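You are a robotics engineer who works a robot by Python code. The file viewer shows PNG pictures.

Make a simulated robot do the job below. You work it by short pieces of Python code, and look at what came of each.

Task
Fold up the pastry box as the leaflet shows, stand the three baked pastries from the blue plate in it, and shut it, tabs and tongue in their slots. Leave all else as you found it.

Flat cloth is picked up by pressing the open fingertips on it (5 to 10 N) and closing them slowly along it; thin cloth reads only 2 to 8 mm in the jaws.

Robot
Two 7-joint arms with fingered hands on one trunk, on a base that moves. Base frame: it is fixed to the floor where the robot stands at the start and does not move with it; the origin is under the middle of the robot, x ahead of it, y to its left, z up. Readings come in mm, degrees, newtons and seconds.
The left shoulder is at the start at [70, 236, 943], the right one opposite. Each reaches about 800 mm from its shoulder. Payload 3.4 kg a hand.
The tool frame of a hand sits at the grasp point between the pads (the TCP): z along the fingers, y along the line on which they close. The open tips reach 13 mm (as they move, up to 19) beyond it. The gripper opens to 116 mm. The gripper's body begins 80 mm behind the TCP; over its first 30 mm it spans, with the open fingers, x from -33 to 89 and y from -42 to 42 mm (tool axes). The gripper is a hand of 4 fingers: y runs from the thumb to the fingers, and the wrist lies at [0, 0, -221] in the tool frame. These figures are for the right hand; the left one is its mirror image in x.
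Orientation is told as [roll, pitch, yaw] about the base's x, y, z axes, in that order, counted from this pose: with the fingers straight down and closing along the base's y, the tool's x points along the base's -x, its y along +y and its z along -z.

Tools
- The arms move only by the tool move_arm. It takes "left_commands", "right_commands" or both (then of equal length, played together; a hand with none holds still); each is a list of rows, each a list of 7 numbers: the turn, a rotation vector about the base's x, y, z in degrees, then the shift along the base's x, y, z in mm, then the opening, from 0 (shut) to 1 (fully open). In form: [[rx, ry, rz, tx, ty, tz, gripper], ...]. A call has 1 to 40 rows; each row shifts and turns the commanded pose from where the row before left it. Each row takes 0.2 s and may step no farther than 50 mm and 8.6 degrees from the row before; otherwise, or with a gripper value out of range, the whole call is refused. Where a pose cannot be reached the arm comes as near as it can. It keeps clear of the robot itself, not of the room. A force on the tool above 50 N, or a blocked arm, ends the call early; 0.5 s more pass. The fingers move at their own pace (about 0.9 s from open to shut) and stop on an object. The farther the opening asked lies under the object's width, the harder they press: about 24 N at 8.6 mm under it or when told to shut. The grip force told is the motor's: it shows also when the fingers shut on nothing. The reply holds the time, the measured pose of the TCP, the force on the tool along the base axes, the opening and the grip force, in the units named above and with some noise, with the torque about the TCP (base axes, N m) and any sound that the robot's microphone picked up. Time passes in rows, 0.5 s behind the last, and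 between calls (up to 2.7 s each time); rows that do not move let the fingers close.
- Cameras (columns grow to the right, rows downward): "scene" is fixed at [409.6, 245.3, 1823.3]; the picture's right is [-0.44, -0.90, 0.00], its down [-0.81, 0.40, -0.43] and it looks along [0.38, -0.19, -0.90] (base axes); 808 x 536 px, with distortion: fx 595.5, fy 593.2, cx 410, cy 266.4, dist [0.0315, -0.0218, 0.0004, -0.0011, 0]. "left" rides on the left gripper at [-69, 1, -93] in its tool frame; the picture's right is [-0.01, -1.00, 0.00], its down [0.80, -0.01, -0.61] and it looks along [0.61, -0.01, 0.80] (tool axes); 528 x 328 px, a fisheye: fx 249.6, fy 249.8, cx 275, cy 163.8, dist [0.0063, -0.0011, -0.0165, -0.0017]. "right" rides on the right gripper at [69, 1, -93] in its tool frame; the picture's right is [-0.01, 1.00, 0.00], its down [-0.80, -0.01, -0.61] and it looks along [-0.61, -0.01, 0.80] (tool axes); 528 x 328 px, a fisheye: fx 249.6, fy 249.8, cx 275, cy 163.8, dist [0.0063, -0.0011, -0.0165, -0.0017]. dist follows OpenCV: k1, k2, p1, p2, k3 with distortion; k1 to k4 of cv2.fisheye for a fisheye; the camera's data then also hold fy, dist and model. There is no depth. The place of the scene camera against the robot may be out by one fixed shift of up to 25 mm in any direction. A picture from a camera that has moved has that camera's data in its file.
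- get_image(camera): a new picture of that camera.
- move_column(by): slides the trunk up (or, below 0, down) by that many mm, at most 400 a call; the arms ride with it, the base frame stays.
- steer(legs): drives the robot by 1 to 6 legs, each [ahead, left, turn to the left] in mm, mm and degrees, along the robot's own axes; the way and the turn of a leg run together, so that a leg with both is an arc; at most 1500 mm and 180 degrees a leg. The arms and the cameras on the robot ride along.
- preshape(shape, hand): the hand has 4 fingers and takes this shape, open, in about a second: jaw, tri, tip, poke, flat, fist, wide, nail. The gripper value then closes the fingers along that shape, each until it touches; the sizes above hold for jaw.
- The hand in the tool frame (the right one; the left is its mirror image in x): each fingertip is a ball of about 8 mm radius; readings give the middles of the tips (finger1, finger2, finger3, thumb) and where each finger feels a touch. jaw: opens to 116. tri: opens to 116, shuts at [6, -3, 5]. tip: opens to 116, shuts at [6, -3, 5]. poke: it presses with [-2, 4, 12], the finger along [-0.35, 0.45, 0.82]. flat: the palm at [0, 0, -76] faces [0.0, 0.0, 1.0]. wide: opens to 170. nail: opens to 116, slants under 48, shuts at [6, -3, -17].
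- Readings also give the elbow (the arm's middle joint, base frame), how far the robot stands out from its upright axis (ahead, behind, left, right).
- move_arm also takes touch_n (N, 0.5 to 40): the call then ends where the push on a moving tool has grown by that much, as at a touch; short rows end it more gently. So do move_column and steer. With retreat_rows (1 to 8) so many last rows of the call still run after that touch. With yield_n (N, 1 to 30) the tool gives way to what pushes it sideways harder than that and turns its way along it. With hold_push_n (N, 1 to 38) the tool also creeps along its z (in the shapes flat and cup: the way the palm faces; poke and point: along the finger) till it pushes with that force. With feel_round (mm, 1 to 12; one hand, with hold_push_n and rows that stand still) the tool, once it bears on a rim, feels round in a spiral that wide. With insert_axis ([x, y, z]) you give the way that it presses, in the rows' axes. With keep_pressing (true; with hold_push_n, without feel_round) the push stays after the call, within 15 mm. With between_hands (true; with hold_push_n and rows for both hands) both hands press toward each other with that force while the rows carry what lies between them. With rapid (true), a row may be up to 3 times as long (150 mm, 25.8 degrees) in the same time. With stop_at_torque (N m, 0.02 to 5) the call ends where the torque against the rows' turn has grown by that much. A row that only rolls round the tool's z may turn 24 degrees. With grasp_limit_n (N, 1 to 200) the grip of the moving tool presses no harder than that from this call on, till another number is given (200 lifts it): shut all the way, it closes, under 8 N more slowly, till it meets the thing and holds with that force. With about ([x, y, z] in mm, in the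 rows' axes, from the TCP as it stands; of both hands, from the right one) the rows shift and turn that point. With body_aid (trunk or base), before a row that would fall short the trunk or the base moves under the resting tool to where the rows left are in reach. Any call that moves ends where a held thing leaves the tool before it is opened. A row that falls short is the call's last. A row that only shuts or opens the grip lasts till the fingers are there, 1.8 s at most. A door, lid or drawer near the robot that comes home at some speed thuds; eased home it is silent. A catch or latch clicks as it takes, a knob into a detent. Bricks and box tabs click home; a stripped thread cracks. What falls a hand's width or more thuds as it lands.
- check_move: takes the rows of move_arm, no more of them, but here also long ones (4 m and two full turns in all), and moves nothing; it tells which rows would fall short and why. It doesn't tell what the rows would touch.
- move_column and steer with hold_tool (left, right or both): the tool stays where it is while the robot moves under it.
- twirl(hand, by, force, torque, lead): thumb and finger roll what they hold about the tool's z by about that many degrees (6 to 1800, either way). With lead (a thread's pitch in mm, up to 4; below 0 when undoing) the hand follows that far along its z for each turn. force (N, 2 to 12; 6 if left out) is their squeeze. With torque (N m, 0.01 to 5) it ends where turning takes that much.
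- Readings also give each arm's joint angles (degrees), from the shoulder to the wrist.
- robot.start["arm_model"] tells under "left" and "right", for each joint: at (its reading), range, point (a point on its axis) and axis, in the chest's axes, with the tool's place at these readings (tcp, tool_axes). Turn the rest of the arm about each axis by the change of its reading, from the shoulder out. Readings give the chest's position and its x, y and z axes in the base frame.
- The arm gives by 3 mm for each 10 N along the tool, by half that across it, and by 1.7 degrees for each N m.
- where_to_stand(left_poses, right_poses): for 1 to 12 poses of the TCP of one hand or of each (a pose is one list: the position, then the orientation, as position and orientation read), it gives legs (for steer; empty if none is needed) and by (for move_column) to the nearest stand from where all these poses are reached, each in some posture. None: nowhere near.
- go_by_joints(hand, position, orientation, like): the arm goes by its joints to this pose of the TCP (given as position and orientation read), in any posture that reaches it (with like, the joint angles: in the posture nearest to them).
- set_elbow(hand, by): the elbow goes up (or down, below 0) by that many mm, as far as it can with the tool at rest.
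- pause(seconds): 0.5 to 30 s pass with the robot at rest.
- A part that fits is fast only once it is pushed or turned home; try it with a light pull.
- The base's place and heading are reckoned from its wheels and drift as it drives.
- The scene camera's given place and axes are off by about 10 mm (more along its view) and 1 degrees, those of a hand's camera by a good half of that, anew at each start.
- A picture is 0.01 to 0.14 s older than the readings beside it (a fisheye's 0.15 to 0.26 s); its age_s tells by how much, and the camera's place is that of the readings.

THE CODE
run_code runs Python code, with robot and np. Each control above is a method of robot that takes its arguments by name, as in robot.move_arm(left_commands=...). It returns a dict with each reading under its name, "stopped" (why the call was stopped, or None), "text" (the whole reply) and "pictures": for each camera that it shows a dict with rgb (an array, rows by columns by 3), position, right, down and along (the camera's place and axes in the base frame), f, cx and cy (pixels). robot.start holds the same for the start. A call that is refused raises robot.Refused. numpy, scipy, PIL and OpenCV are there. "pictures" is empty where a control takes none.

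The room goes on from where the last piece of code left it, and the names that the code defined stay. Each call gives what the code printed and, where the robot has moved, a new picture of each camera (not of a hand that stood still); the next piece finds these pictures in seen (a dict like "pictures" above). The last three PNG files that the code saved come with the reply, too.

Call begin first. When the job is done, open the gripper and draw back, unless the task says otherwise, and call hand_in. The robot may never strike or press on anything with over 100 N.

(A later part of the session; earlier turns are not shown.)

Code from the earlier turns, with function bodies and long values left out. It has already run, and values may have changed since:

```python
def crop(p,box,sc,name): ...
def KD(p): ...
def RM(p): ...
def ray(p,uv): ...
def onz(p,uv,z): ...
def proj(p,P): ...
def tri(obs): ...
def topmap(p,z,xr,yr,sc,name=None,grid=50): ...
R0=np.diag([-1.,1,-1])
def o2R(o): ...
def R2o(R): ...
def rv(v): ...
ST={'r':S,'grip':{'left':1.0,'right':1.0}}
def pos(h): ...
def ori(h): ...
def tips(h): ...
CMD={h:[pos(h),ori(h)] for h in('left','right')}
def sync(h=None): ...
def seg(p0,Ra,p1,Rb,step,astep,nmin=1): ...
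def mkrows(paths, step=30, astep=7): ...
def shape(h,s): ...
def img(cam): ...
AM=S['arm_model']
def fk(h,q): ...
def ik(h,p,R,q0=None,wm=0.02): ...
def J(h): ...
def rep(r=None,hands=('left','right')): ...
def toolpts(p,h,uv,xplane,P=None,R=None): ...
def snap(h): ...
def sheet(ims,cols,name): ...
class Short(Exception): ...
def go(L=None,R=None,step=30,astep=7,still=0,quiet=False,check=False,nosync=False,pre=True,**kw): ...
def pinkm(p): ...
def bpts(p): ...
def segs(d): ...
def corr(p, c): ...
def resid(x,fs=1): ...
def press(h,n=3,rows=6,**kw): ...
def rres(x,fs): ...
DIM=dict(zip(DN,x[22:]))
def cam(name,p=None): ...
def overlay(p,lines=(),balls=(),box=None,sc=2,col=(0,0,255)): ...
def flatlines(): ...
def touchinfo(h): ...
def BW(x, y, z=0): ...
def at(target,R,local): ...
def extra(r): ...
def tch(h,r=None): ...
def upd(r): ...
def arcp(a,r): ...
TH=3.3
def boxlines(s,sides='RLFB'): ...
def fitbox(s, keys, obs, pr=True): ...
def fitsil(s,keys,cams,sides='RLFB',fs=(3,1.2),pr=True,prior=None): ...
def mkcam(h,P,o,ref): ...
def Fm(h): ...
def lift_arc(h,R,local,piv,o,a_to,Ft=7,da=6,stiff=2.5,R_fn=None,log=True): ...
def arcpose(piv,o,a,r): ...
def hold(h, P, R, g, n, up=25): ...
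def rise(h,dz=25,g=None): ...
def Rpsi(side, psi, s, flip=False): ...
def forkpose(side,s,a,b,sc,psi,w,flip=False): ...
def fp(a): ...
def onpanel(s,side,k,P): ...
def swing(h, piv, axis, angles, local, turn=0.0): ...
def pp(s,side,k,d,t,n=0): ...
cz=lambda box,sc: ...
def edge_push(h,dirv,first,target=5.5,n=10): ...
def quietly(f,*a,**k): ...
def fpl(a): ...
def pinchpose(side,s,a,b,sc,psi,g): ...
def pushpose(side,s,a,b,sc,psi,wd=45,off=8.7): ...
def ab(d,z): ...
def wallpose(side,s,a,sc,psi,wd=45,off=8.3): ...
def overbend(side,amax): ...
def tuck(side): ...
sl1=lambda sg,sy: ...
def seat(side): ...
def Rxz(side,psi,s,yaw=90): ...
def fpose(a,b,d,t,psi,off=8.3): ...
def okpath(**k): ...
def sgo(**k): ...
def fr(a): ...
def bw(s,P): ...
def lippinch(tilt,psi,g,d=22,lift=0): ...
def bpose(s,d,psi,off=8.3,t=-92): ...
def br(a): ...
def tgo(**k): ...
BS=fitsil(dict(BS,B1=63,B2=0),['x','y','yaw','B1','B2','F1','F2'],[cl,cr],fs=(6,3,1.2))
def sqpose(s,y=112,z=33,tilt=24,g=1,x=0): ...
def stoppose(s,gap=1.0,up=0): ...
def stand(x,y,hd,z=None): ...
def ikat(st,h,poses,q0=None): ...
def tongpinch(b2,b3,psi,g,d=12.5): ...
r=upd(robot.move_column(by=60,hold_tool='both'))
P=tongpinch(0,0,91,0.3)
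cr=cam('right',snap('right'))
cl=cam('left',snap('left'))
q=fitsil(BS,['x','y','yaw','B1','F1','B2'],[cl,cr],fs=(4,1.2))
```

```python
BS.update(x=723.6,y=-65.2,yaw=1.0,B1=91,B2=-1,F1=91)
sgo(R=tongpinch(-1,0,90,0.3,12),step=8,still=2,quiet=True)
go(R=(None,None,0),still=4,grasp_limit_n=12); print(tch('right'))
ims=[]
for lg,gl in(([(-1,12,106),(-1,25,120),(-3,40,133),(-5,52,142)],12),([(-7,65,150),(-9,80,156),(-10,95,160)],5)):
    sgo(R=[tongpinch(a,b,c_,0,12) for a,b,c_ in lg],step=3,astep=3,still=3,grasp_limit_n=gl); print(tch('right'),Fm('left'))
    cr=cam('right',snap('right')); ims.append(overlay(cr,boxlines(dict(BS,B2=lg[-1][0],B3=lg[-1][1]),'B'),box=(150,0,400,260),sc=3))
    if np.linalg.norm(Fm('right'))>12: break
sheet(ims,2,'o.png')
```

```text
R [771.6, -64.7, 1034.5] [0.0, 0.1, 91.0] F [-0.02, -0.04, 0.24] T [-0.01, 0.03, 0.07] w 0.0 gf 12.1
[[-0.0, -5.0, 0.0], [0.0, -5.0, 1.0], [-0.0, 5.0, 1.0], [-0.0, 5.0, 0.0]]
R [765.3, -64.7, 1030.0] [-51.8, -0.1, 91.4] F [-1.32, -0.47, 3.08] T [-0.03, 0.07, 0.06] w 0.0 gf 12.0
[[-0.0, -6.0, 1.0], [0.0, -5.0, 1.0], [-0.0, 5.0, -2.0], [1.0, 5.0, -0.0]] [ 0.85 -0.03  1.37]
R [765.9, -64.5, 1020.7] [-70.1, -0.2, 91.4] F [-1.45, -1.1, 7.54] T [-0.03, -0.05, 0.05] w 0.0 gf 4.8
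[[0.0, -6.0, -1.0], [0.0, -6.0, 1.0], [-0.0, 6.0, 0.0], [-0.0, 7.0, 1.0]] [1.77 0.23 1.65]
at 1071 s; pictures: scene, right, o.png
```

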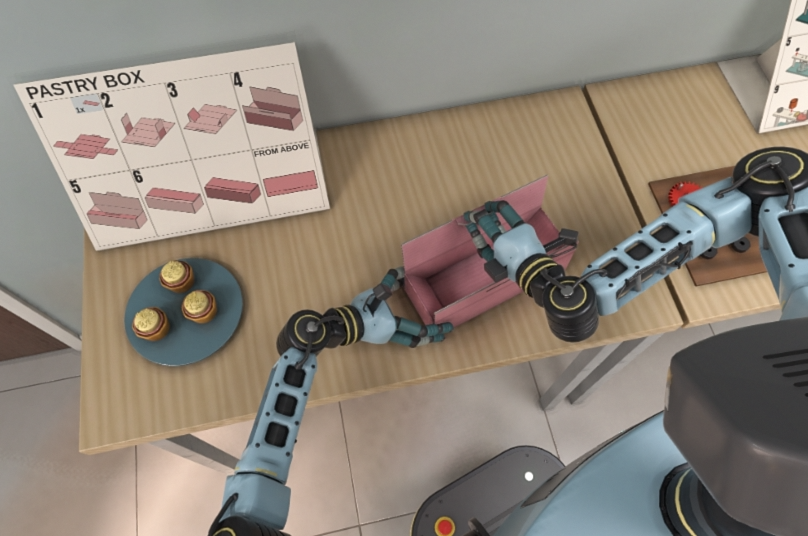

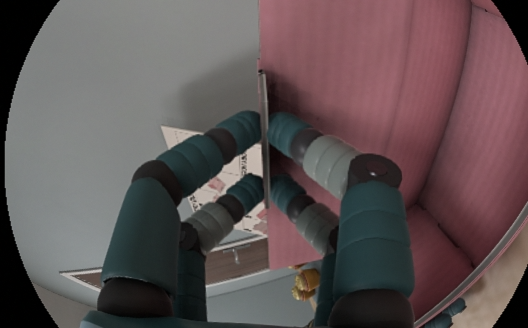

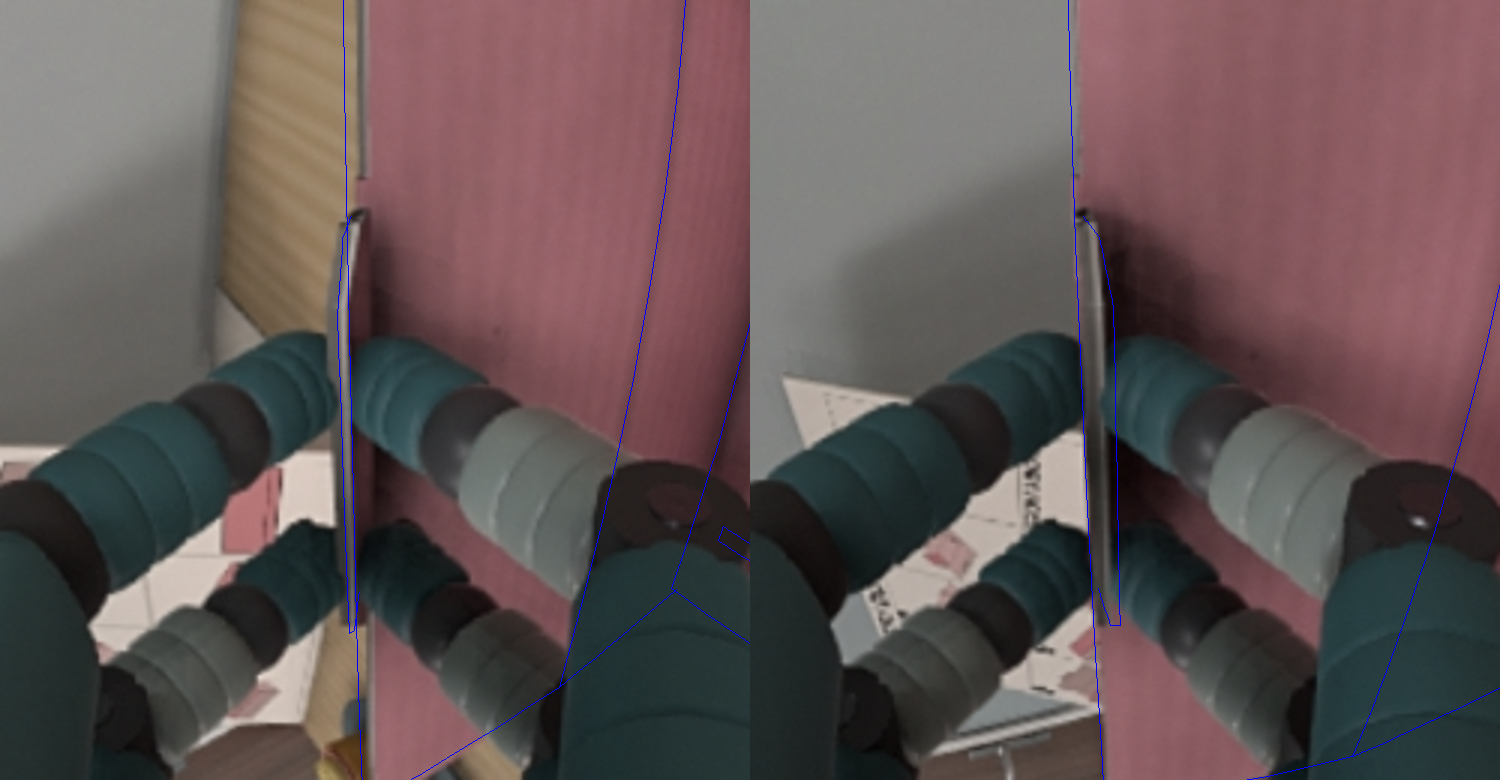

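```python
sgo(R=[tongpinch(-6,78,153,0,12),tongpinch(-1,62,148,0,12)],step=3,astep=3,quiet=True)
try: go(R=(None,None,0.25),still=3,grasp_limit_n=200,quiet=True)
except Short: pass
tgo(R=(pos('right')-ori('right')[:,2]*35,None,None),step=10,quiet=True)
def lookpose(campos,target,up,h='right'):
    # hand pose that puts its camera at campos, looking at target; 'up' = rough direction of the picture's down
    ref=cam(h,snap(h)); Rt=ori(h).T@RM(ref); ot=ori(h).T@(ref['position']-pos(h))
    a=np.array(target,float)-campos; a/=np.linalg.norm(a); rr=np.cross(up,a); rr/=np.linalg.norm(rr); R=np.array([rr,np.cross(a,rr),a]).T@Rt.T
    return (np.array(campos)-R@ot,R,None)
sgo(R=(bw(BS,[30,-35,205]),Rxz('B',110,BS),0.6),still=2,quiet=True)
c1_=cam('right',snap('right'))
sgo(R=(bw(BS,[35,-165,150]),rv([55,0,0])@o2R([0,0,91]),0.6),check=True)
overlay(c1_,boxlines(dict(BS,B3=62),'B'),box=(170,0,370,200),sc=5).save('o.png')
```

```text
! off right [ 3.  -0.7 -2.6] 0.1
every row is in reach
right fingertips at the last pose, as now bent (base frame): [[718.0, -238.0, 994.0], [718.0, -217.0, 1025.0], [804.0, -216.0, 1026.0], [804.0, -237.0, 995.0]]
at 1079 s; pictures: scene, right, o.png
```

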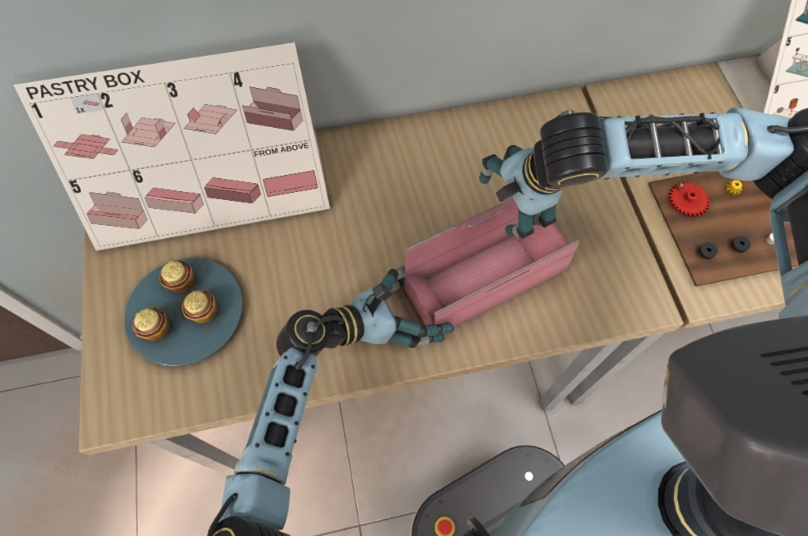

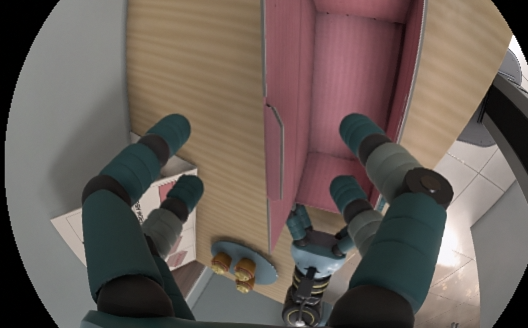

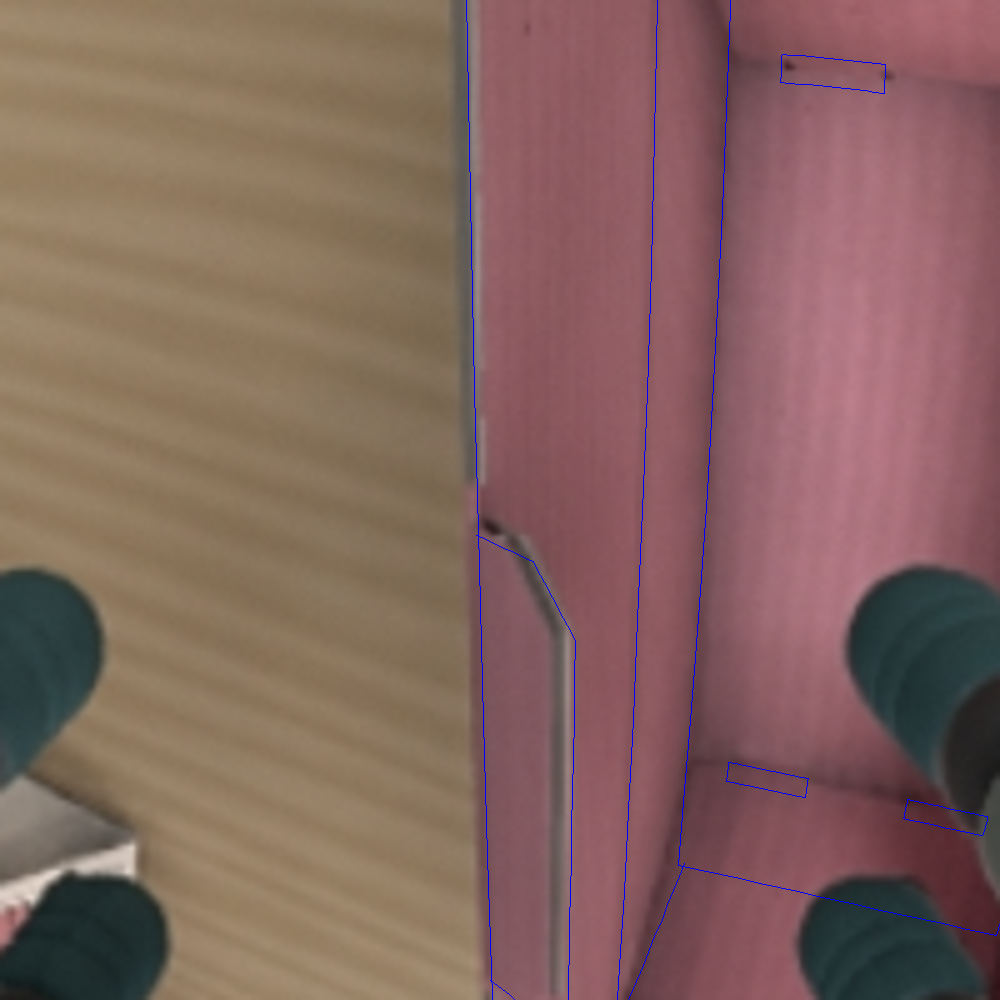

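```python
BS.update(B3=60)
def crimp(u,n=16.5,psi=76,wd=11):
    R=Rxz('B',psi,BS); c=pp(BS,'B',2,DIM['lid']+u,0,n-TH/2); return (at(c,R,[0,wd/2+8,5]),R,wd/116)
print(okpath(R=[crimp(45),crimp(24),crimp(0)]))
sgo(R=crimp(45),still=3,quiet=True); sgo(R=crimp(25),step=5,still=2); print(onpanel(BS,'B',2,tips('right'))-[DIM['lid'],0,-TH/2])
ims=[overlay(cam('right',snap('right')),boxlines(BS,'B'),box=(190,20,350,230),sc=3)]
for u in (17,12,8):
    sgo(R=crimp(u),step=2,still=3); print(tch('right'))
    ims.append(overlay(cam('right',snap('right')),boxlines(dict(BS,B3={17:64,12:80,8:96}[u]),'B'),box=(190,20,350,230),sc=3))
    if np.linalg.norm(Fm('right'))>12: break
sheet(ims,4,'o.png')
```

```text
True
R [769.0, -65.6, 1044.1] [14.1, -0.2, 91.2] F [-0.17, -0.17, 0.06] T [-0.01, 0.01, -0.01] w 11.0 gf 0.0
[[ 25.89 -19.84  17.31]
 [ 26.31  18.26  16.96]
 [ 19.37  17.78  -8.63]
 [ 19.48 -20.33  -7.79]]
R [770.0, -64.2, 1035.0] [14.2, -0.2, 91.1] F [-0.62, -0.09, 1.48] T [-0.01, 0.05, 0.02] w 11.0 gf 0.1
[[0.0, -4.0, 7.0], [-1.0, -4.0, 7.0], None, None]
R [770.0, -65.0, 1029.5] [14.2, -0.2, 91.2] F [-1.01, -0.19, 2.56] T [0.0, 0.05, 0.01] w 10.2 gf 0.1
[[0.0, -3.0, 7.0], [-1.0, -4.0, 7.0], None, None]
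R [770.8, -64.9, 1028.7] [14.1, -0.1, 91.1] F [-0.31, -0.94, 3.88] T [0.02, -0.02, 0.03] w 10.8 gf 0.0
[[0.0, -3.0, 6.0], [1.0, -2.0, 7.0], [1.0, 4.0, 6.0], [0.0, 4.0, 5.0]]
at 1089 s; pictures: scene, right, o.png
```

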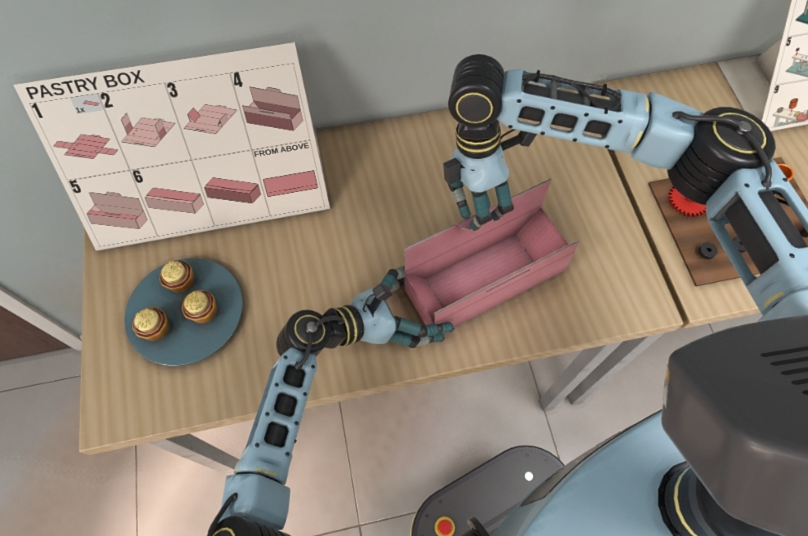

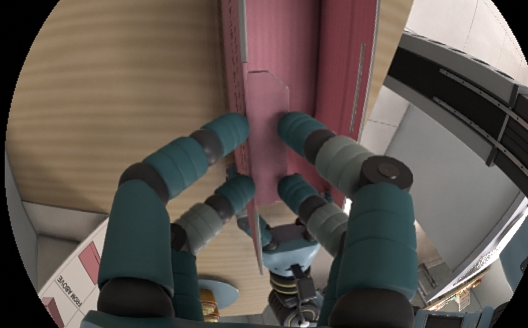

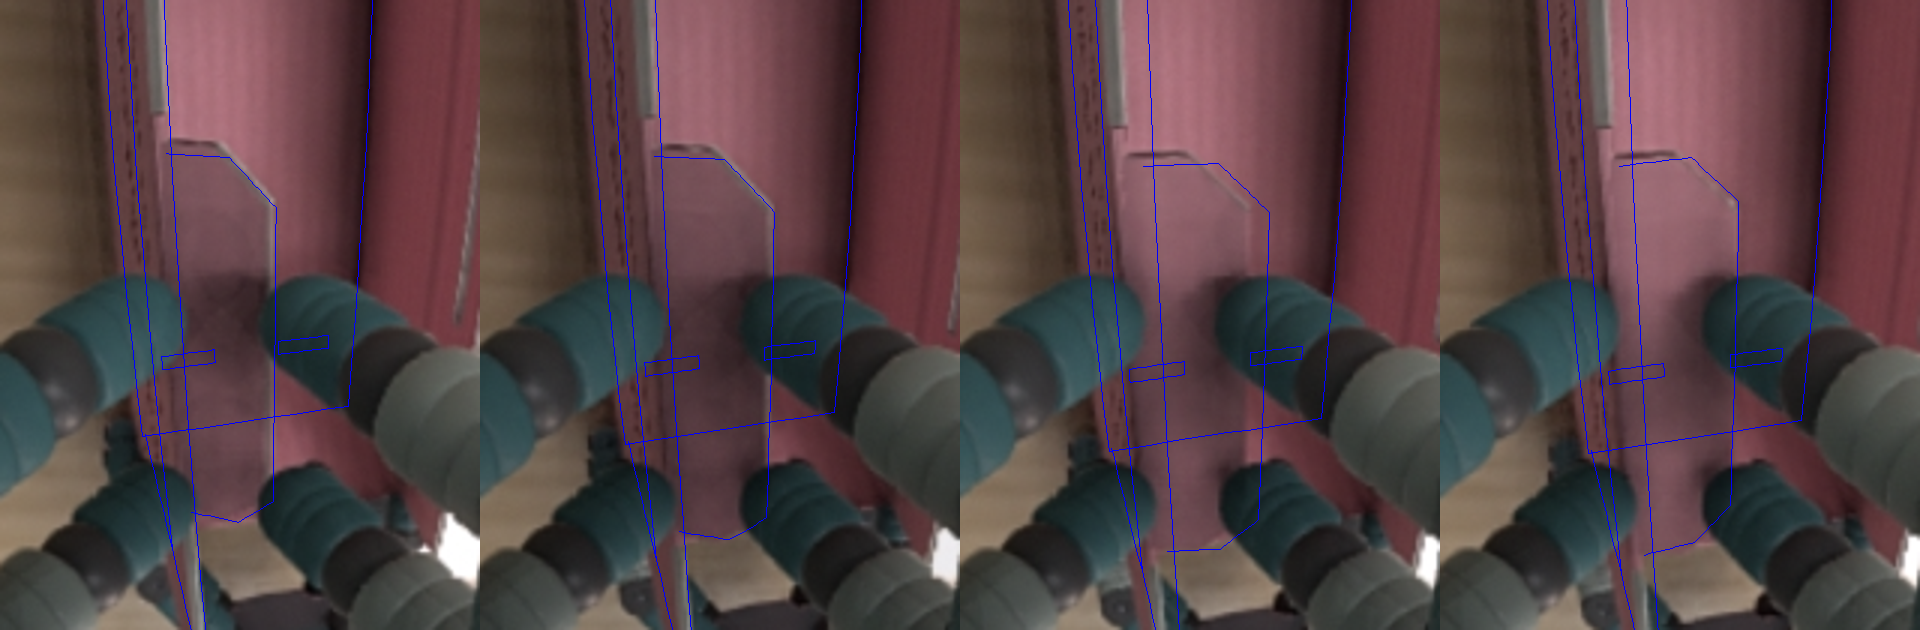

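```python
import inspect
r=upd(robot.pause(seconds=0.6)); rep(r)
ps=cam('scene',img('scene')); pr_=cam('right',img('right')); pl=cam('left',img('left'))
q=dict(BS,B3=95)
sheet([overlay(ps,boxlines(q),box=(330,130,630,380),sc=2.4),overlay(pr_,boxlines(q),sc=1.6),overlay(pl,boxlines(q),sc=1.6),overlay(ps,[],sc=1)],2,'a.png')
print(ST['r']['text'])
```

```text
L [721.6, 56.4, 896.5] [-0.9, -65.6, -88.5] F [0.25, 0.54, 1.87] T [0.06, 0.04, 0.07] w 110.1 gf 17.9
R [770.8, -64.8, 1028.3] [14.2, -0.1, 91.2] F [-0.46, -0.48, 2.89] T [-0.02, 0.04, 0.04] w 11.0 gf 0.1
taken
at 1089 s; pictures: scene, a.png
```

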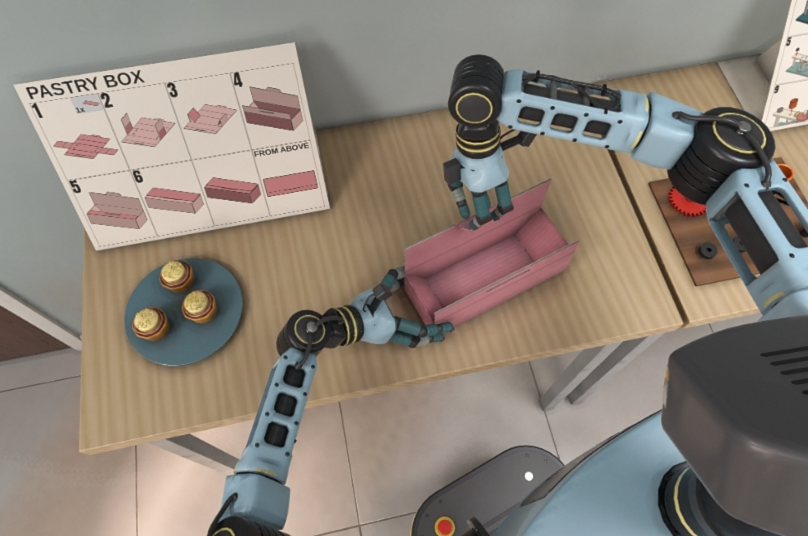

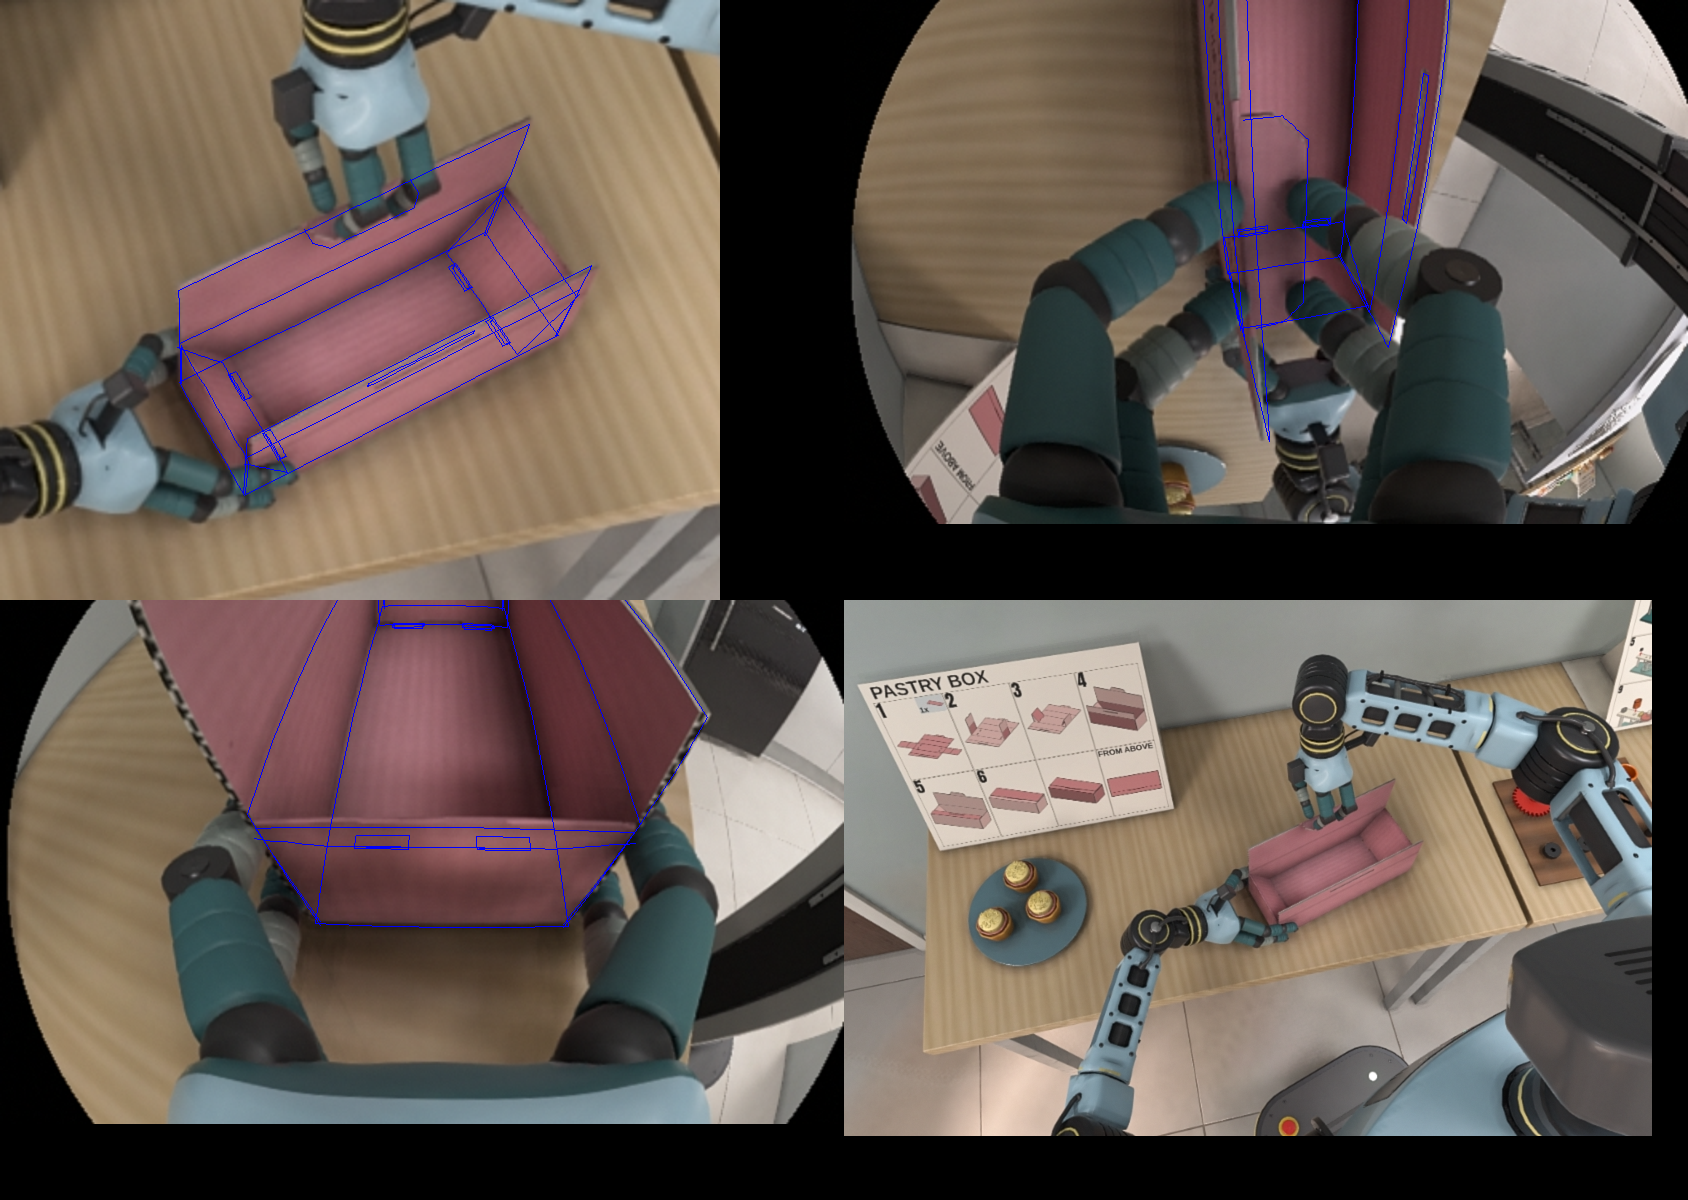

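```python
for u in (6,4,2,0):
    r=go(R=crimp(u),step=2,still=3,quiet=True)
    print(u,pos('right'),Fm('right'),tch('right'),ST['r']['right_grip_width'], 'L',Fm('left'))
    if np.linalg.norm(Fm('right'))>12: break
pr_=cam('right',snap('right')); q=dict(BS,B3=125)
sheet([overlay(pr_,boxlines(q),box=(130,0,430,300),sc=2.5),overlay(pr_,[],box=(130,0,430,300),sc=2.5)],2,'a.png')
```

```text
6 [ 767.8  -64.3 1025.7] [-0.45 -0.71  3.04] [[0.0, -3.0, 6.0], [-0.0, -3.0, 5.0], None, None] 11.2 L [0.24 0.06 1.76]
  ! off right [ 1.2  0.7 -2.8] 0.2
4 [ 770.9  -63.7 1019.7] [-0.91  0.21  3.36] [[-1.0, -3.0, 5.0], [0.0, -4.0, 5.0], None, None] 10.5 L [ 0.36 -0.31  1.59]
2 [ 769.4  -63.5 1021.7] [-0.45  0.48  2.14] [[1.0, -3.0, 6.0], [1.0, -4.0, 7.0], None, [1.0, 8.0, 2.0]] 10.3 L [-0.08 -0.34  1.72]
0 [ 769.7  -64.2 1018.7] [-0.8   0.58  3.07] [[-0.0, -4.0, 5.0], [0.0, -4.0, 5.0], None, None] 11.2 L [ 0.04 -0.34  1.98]
at 1095 s; pictures: scene, right, a.png
```

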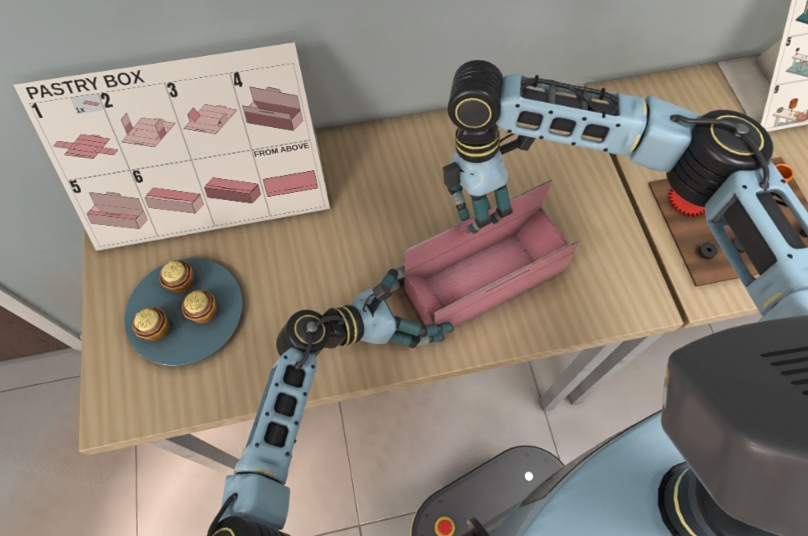

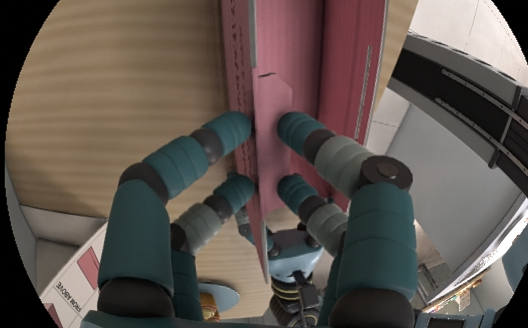

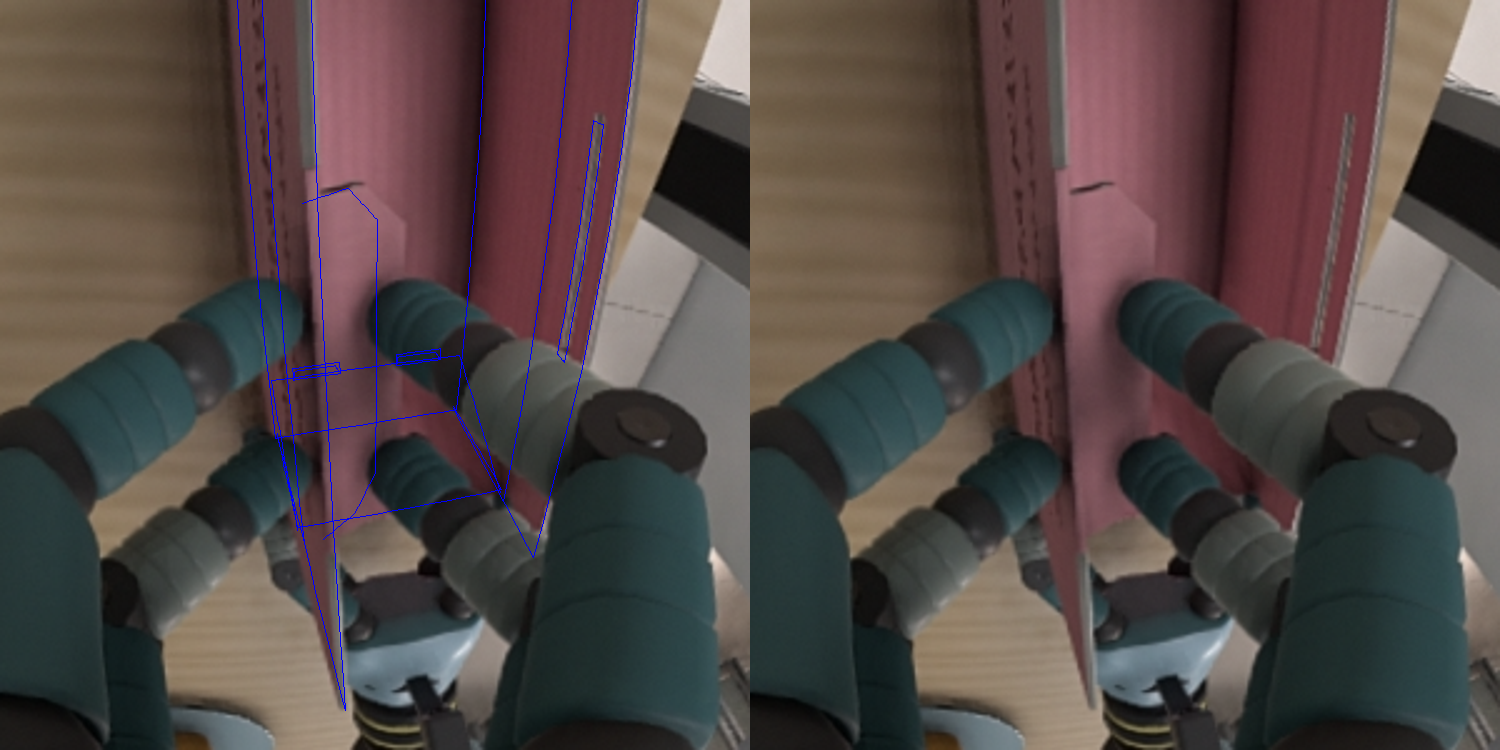

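```python
def tdir(h,i):
    t=tch(h)[i]
    if t is None: return None
    v=ori(h)@np.array(t,float); return np.round(v/np.linalg.norm(v),2)
for u in (-2,-3.5):
    r=go(R=crimp(u),step=2,still=3,quiet=True)
    print(u,pos('right'),Fm('right'),tch('right'),tdir('right',0),tdir('right',1),ST['r']['right_grip_width'], 'L',Fm('left'))
    if np.linalg.norm(Fm('right'))>12: break
pr_=cam('right',snap('right')); q=dict(BS,B3=125)
sheet([overlay(pr_,boxlines(q),box=(130,0,430,300),sc=2.5),overlay(pr_,[],box=(130,0,430,300),sc=2.5)],2,'a.png')
```

```text
-2 [ 769.5  -65.5 1016.3] [-0.88  1.3   3.51] [[-0.0, -4.0, 4.0], [1.0, -3.0, 3.0], None, None] [ 0.51  0.01 -0.86] [ 0.5  -0.22 -0.84] 10.4 L [ 0.75 -0.97  1.67]
-3.5 [ 770.   -64.6 1015.8] [-0.83  1.16  4.31] [[-0.0, -5.0, 4.0], [1.0, -5.0, 3.0], None, None] [ 0.6   0.01 -0.8 ] [ 0.7  -0.15 -0.7 ] 10.4 L [ 0.59 -1.09  1.5 ]
at 1098 s; pictures: scene, right, a.png
```

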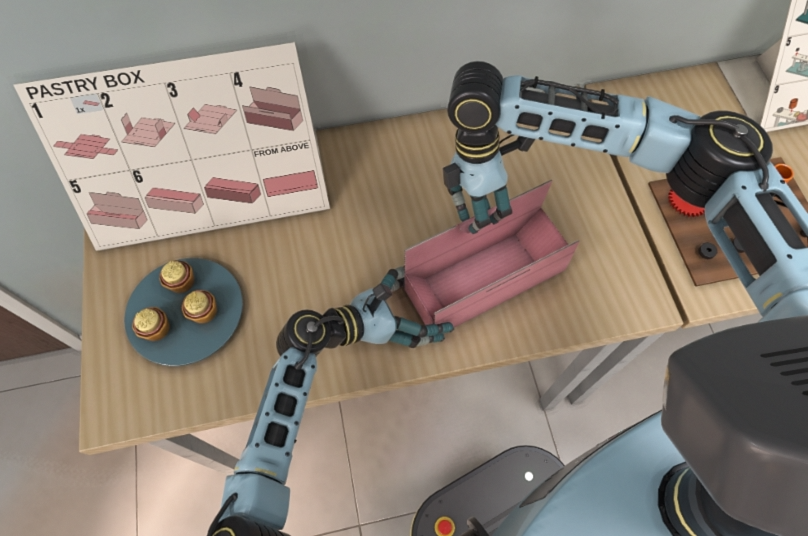

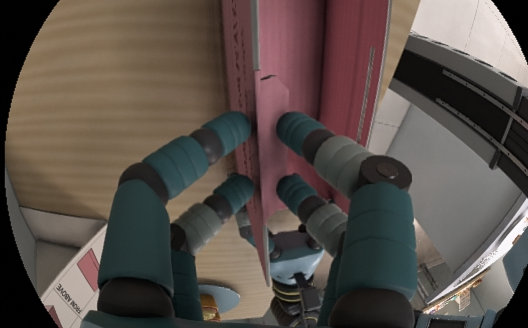

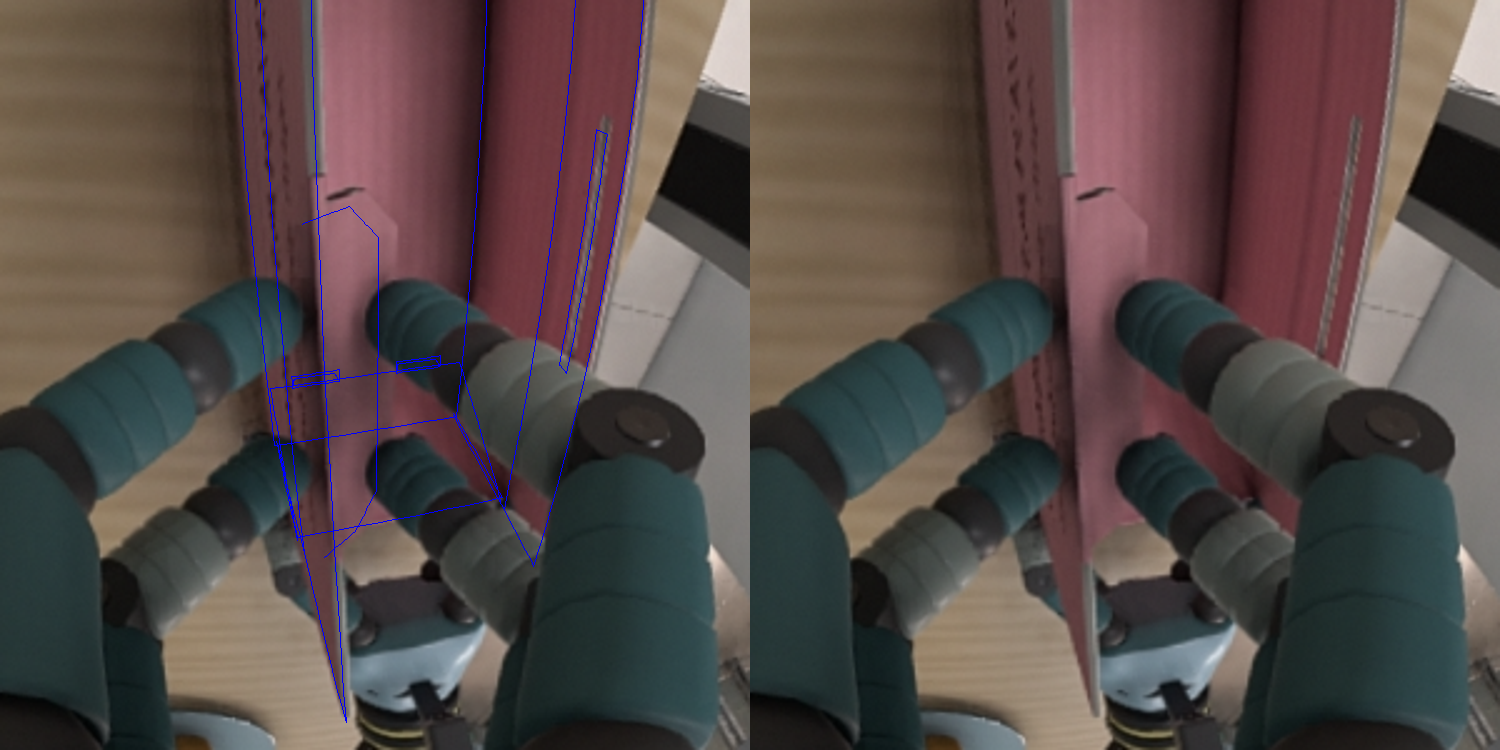

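```python
go(R=crimp(12),step=4,quiet=True); go(R=crimp(45),step=15)
pr_=cam('right',snap('right')); pl=cam('left',img('left')); 
ims=[overlay(pr_,boxlines(dict(BS,B3=b)),box=(170,80,400,310),sc=3) for b in (85,100)]+[overlay(pr_,[],box=(170,80,400,310),sc=3)]
sheet(ims,3,'a.png')
```

```text
R [767.8, -65.3, 1063.2] [14.1, -0.2, 91.1] F [0.4, 0.9, 0.7] T [-0.01, -0.04, 0.03] w 10.3 gf 0.1
at 1100 s; pictures: scene, right
```

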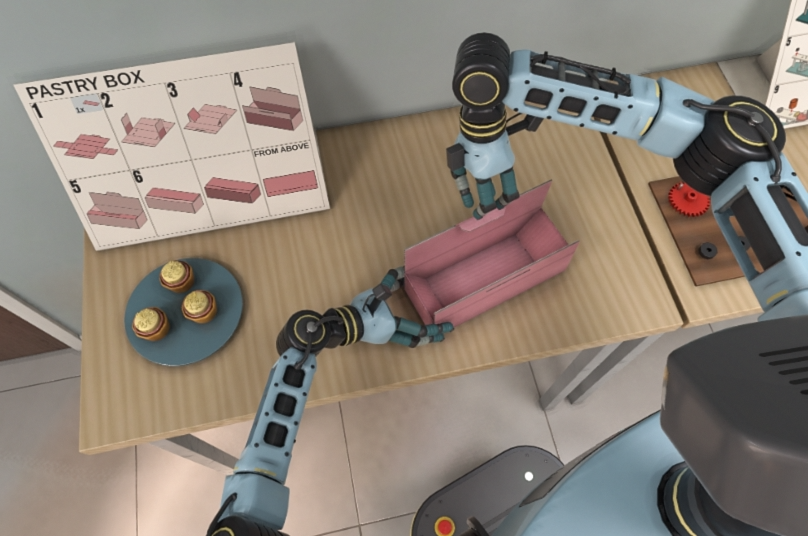

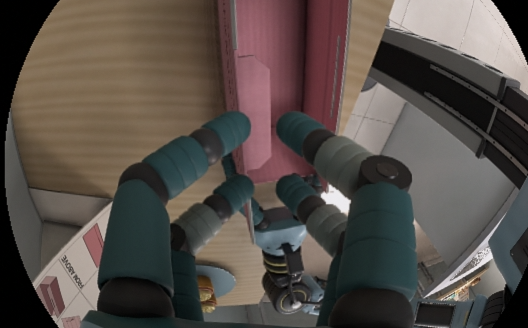

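```python
def Rside(t,s=BS): return rv([0,0,s['yaw']])@rv([t,0,0])@rv([0,0,90])@R0
P=np.array([755,-150,1052.])
print(P+Rside(38)@np.array([69,1,-93]), Rside(38)@np.array([-.61,0,.8]))
sgo(R=[(pos('right')+[0,-20,10],None,None),(P,Rside(38),0.35)])
pr_=cam('right',snap('right'))
c=proj(pr_,pp(BS,'B',3,0,-40)[None])[0].astype(int); bx=(c[0]-50,c[1]-50,c[0]+70,c[1]+50)
ims=[overlay(pr_,boxlines(dict(BS,B3=b)),box=bx,sc=5) for b in (85,100)]+[overlay(pr_,[],box=bx,sc=5)]
sheet(ims,3,'a.png')
```

```text
[ 755.95 -261.63 1082.8 ] [-0.02  0.97 -0.25]
R [754.4, -149.7, 1054.3] [0.3, -38.2, 90.7] F [0.5, -0.2, 0.1] T [0.01, 0.0, 0.01] w 39.3 gf 0.1
at 1103 s; pictures: scene, right, a.png
```

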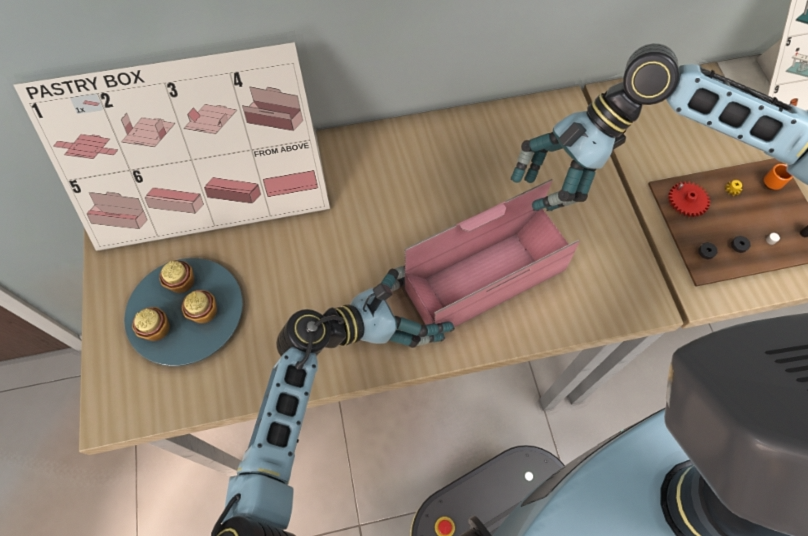

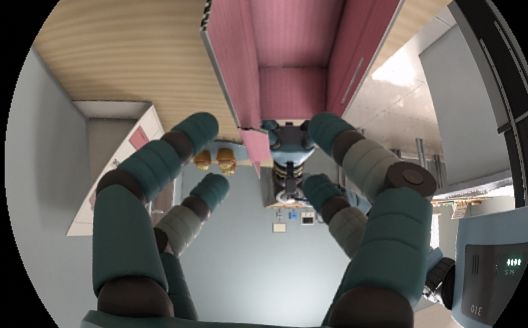

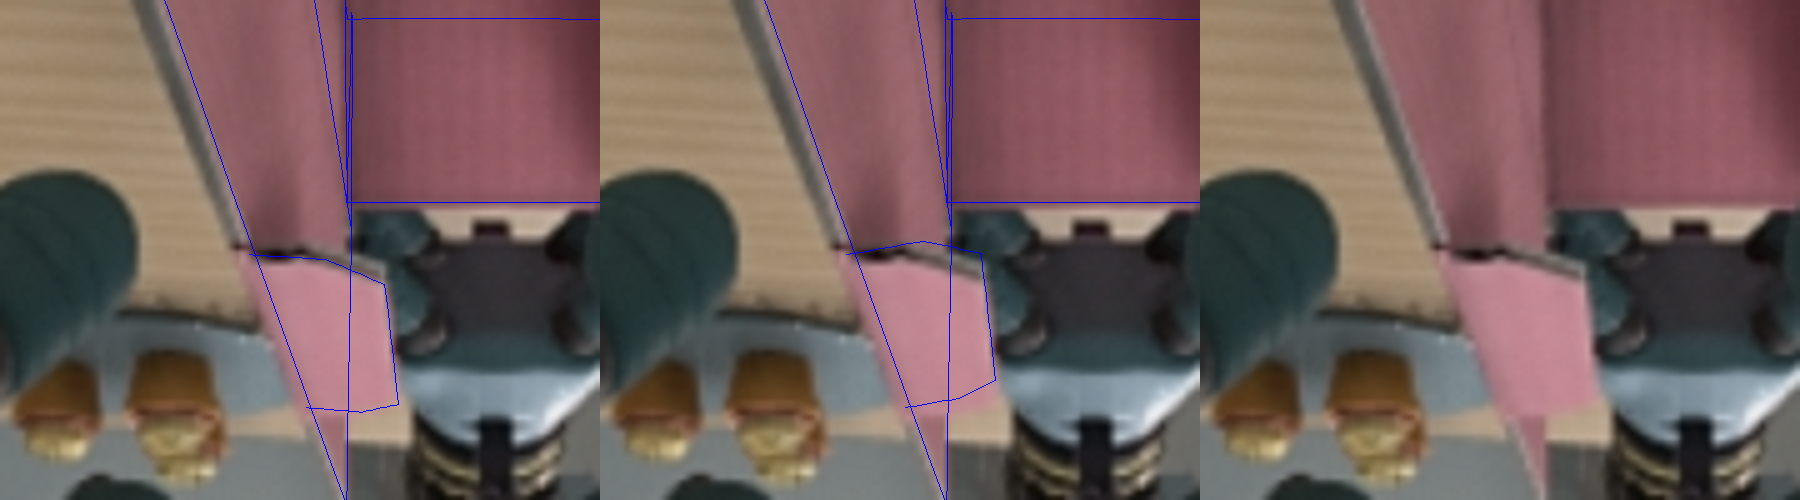

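```python
sgo(R=[(np.array([765,-100,1070.]),Rxz('B',76,BS),11/116),crimp(40),crimp(16)],quiet=True)
for u in (4,-1,-3.5,-5,-6.5):
    r=go(R=crimp(u),step=3,still=2,quiet=True)
    print(u,pos('right'),Fm('right'),tch('right'),tdir('right',0),tdir('right',1),ST['r']['right_grip_width'], 'L',Fm('left'))
    if np.linalg.norm(Fm('right'))>10: break
p1=cam('right',snap('right'))
go(R=crimp(12),step=5,quiet=True); go(R=crimp(45),step=15,quiet=True)
sgo(R=[(pos('right')+[0,-20,10],None,None),(P,Rside(38),0.35)])
pr_=cam('right',snap('right'))
c=proj(pr_,pp(BS,'B',3,0,-40)[None])[0].astype(int); bx=(c[0]-50,c[1]-50,c[0]+70,c[1]+50)
ims=[overlay(pr_,boxlines(dict(BS,B3=b)),box=bx,sc=5) for b in (103,)]+[overlay(pr_,[],box=bx,sc=5),overlay(p1,[],box=(180,30,380,230),sc=2.5)]
sheet(ims,3,'a.png')
```

```text
4 [ 770.2  -64.1 1022.7] [-0.15  0.38  1.34] [[-0.0, -4.0, 6.0], [1.0, -4.0, 6.0], None, None] [ 0.33  0.01 -0.94] [ 0.33 -0.13 -0.93] 10.0 L [ 0.45 -1.27  1.73]
-1 [ 770.4  -63.9 1017.1] [-0.28  0.37  3.09] [[-0.0, -4.0, 5.0], [1.0, -5.0, 5.0], None, None] [ 0.41  0.01 -0.91] [ 0.51 -0.13 -0.85] 10.0 L [ 0.34 -1.26  2.38]
-3.5 [ 770.3  -65.  1014.9] [-0.55  1.19  4.5 ] [[0.0, -6.0, 4.0], [0.0, -5.0, 3.0], None, None] [ 0.67  0.01 -0.74] [ 0.7   0.01 -0.71] 10.0 L [ 0.74 -0.65  1.29]
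-5 [ 770.3  -63.8 1014.8] [-0.7  -0.24  4.56] [[0.0, -6.0, 3.0], [-0.0, -5.0, 5.0], None, None] [ 0.76  0.01 -0.65] [ 0.51  0.01 -0.86] 9.6 L [ 0.61 -0.82  1.25]
-6.5 [ 769.3  -64.8 1011.9] [-1.11  0.13  3.72] [[0.0, -6.0, 4.0], [0.0, -6.0, 3.0], None, None] [ 0.67  0.01 -0.74] [ 0.76  0.01 -0.65] 10.5 L [ 1.4  -0.81  1.51]
  ! off right [ 0.3  0.3 -3.2] 0.2
R [754.9, -150.3, 1051.3] [0.2, -38.0, 91.0] F [0.3, 0.0, -0.3] T [0.01, -0.04, 0.0] w 39.7 gf 0.1
at 1116 s; pictures: scene, a.png
```

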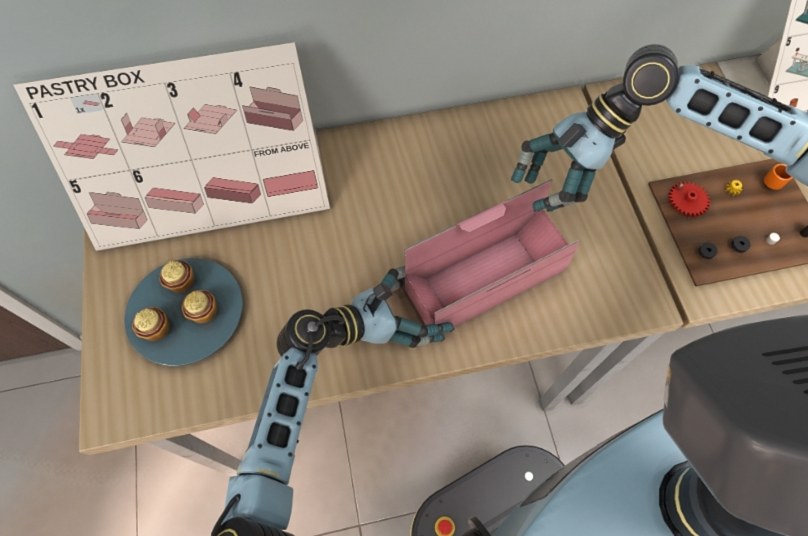

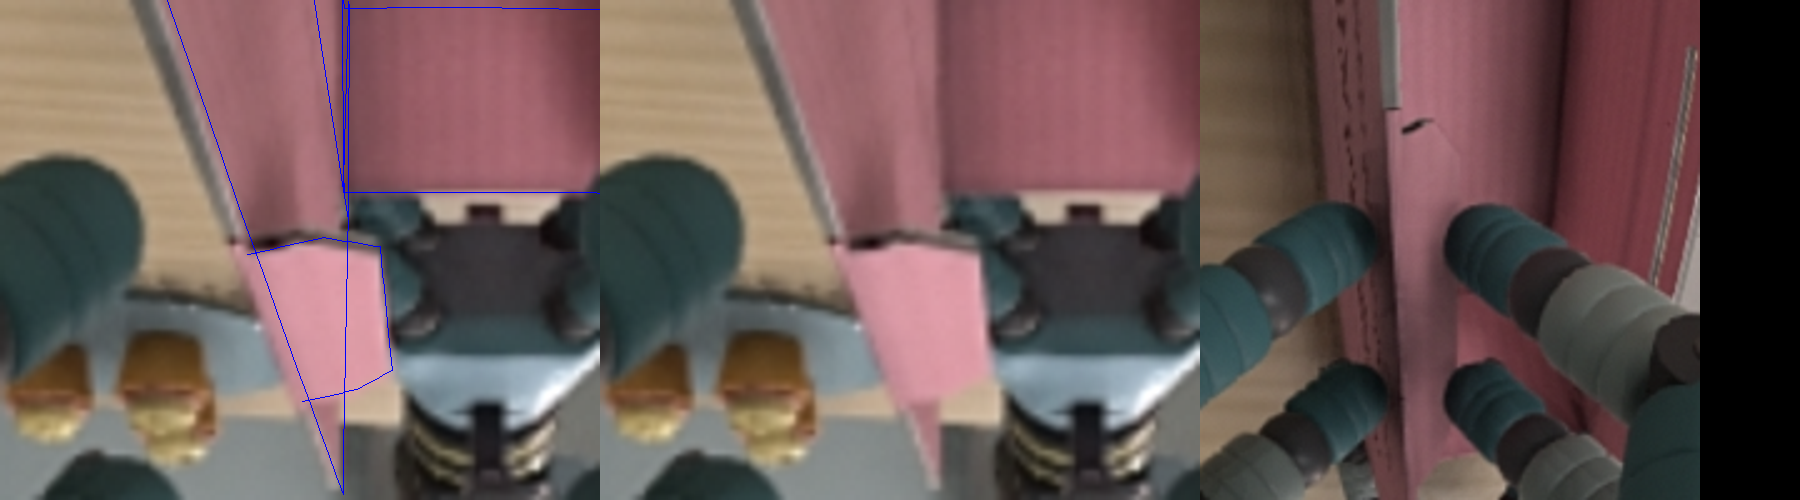

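```python
BS['B3']=102
def lippose(w,l,psi,d,t=68,g=0.15,off=0,s=None):
    s=s or BS; R=Rxz('F',psi,s); c=pp(dict(s,F1=w,F2=l),'F',2,d,t,-TH-8-off); return (at(c,R,[0,g*58+8,5]),R,g)
def lippath(l): return lippose(91,l,np.interp(l,[0,95],[44,64]),np.interp(l,[0,45,95],[30,23.5,25]))
st=lippose(91,0,44,30,off=10)
up=(st[0]+[-5,-30,70],Rxz('F',55,BS),0.15)
print(st[0],up[0])
path=[(np.array([700,-130,1065.]),Rxz('F',75,BS),0.15),up,(st[0]+[-5,0,25],st[1],0.15),st]
print(okpath(R=path+[lippath(l) for l in (0,20,45,70,95)]))
print(J('left'),J('right'))
```

```text
[662.94   1.75 979.71] [ 657.94  -28.25 1049.71]
True
[32.4, 37.9, -54.5, 87.0, -66.1, 53.3, -171.8] [70.7, 64.6, -68.2, 100.8, 114.3, -74.0, -147.8]
at 1116 s; pictures: scene
```

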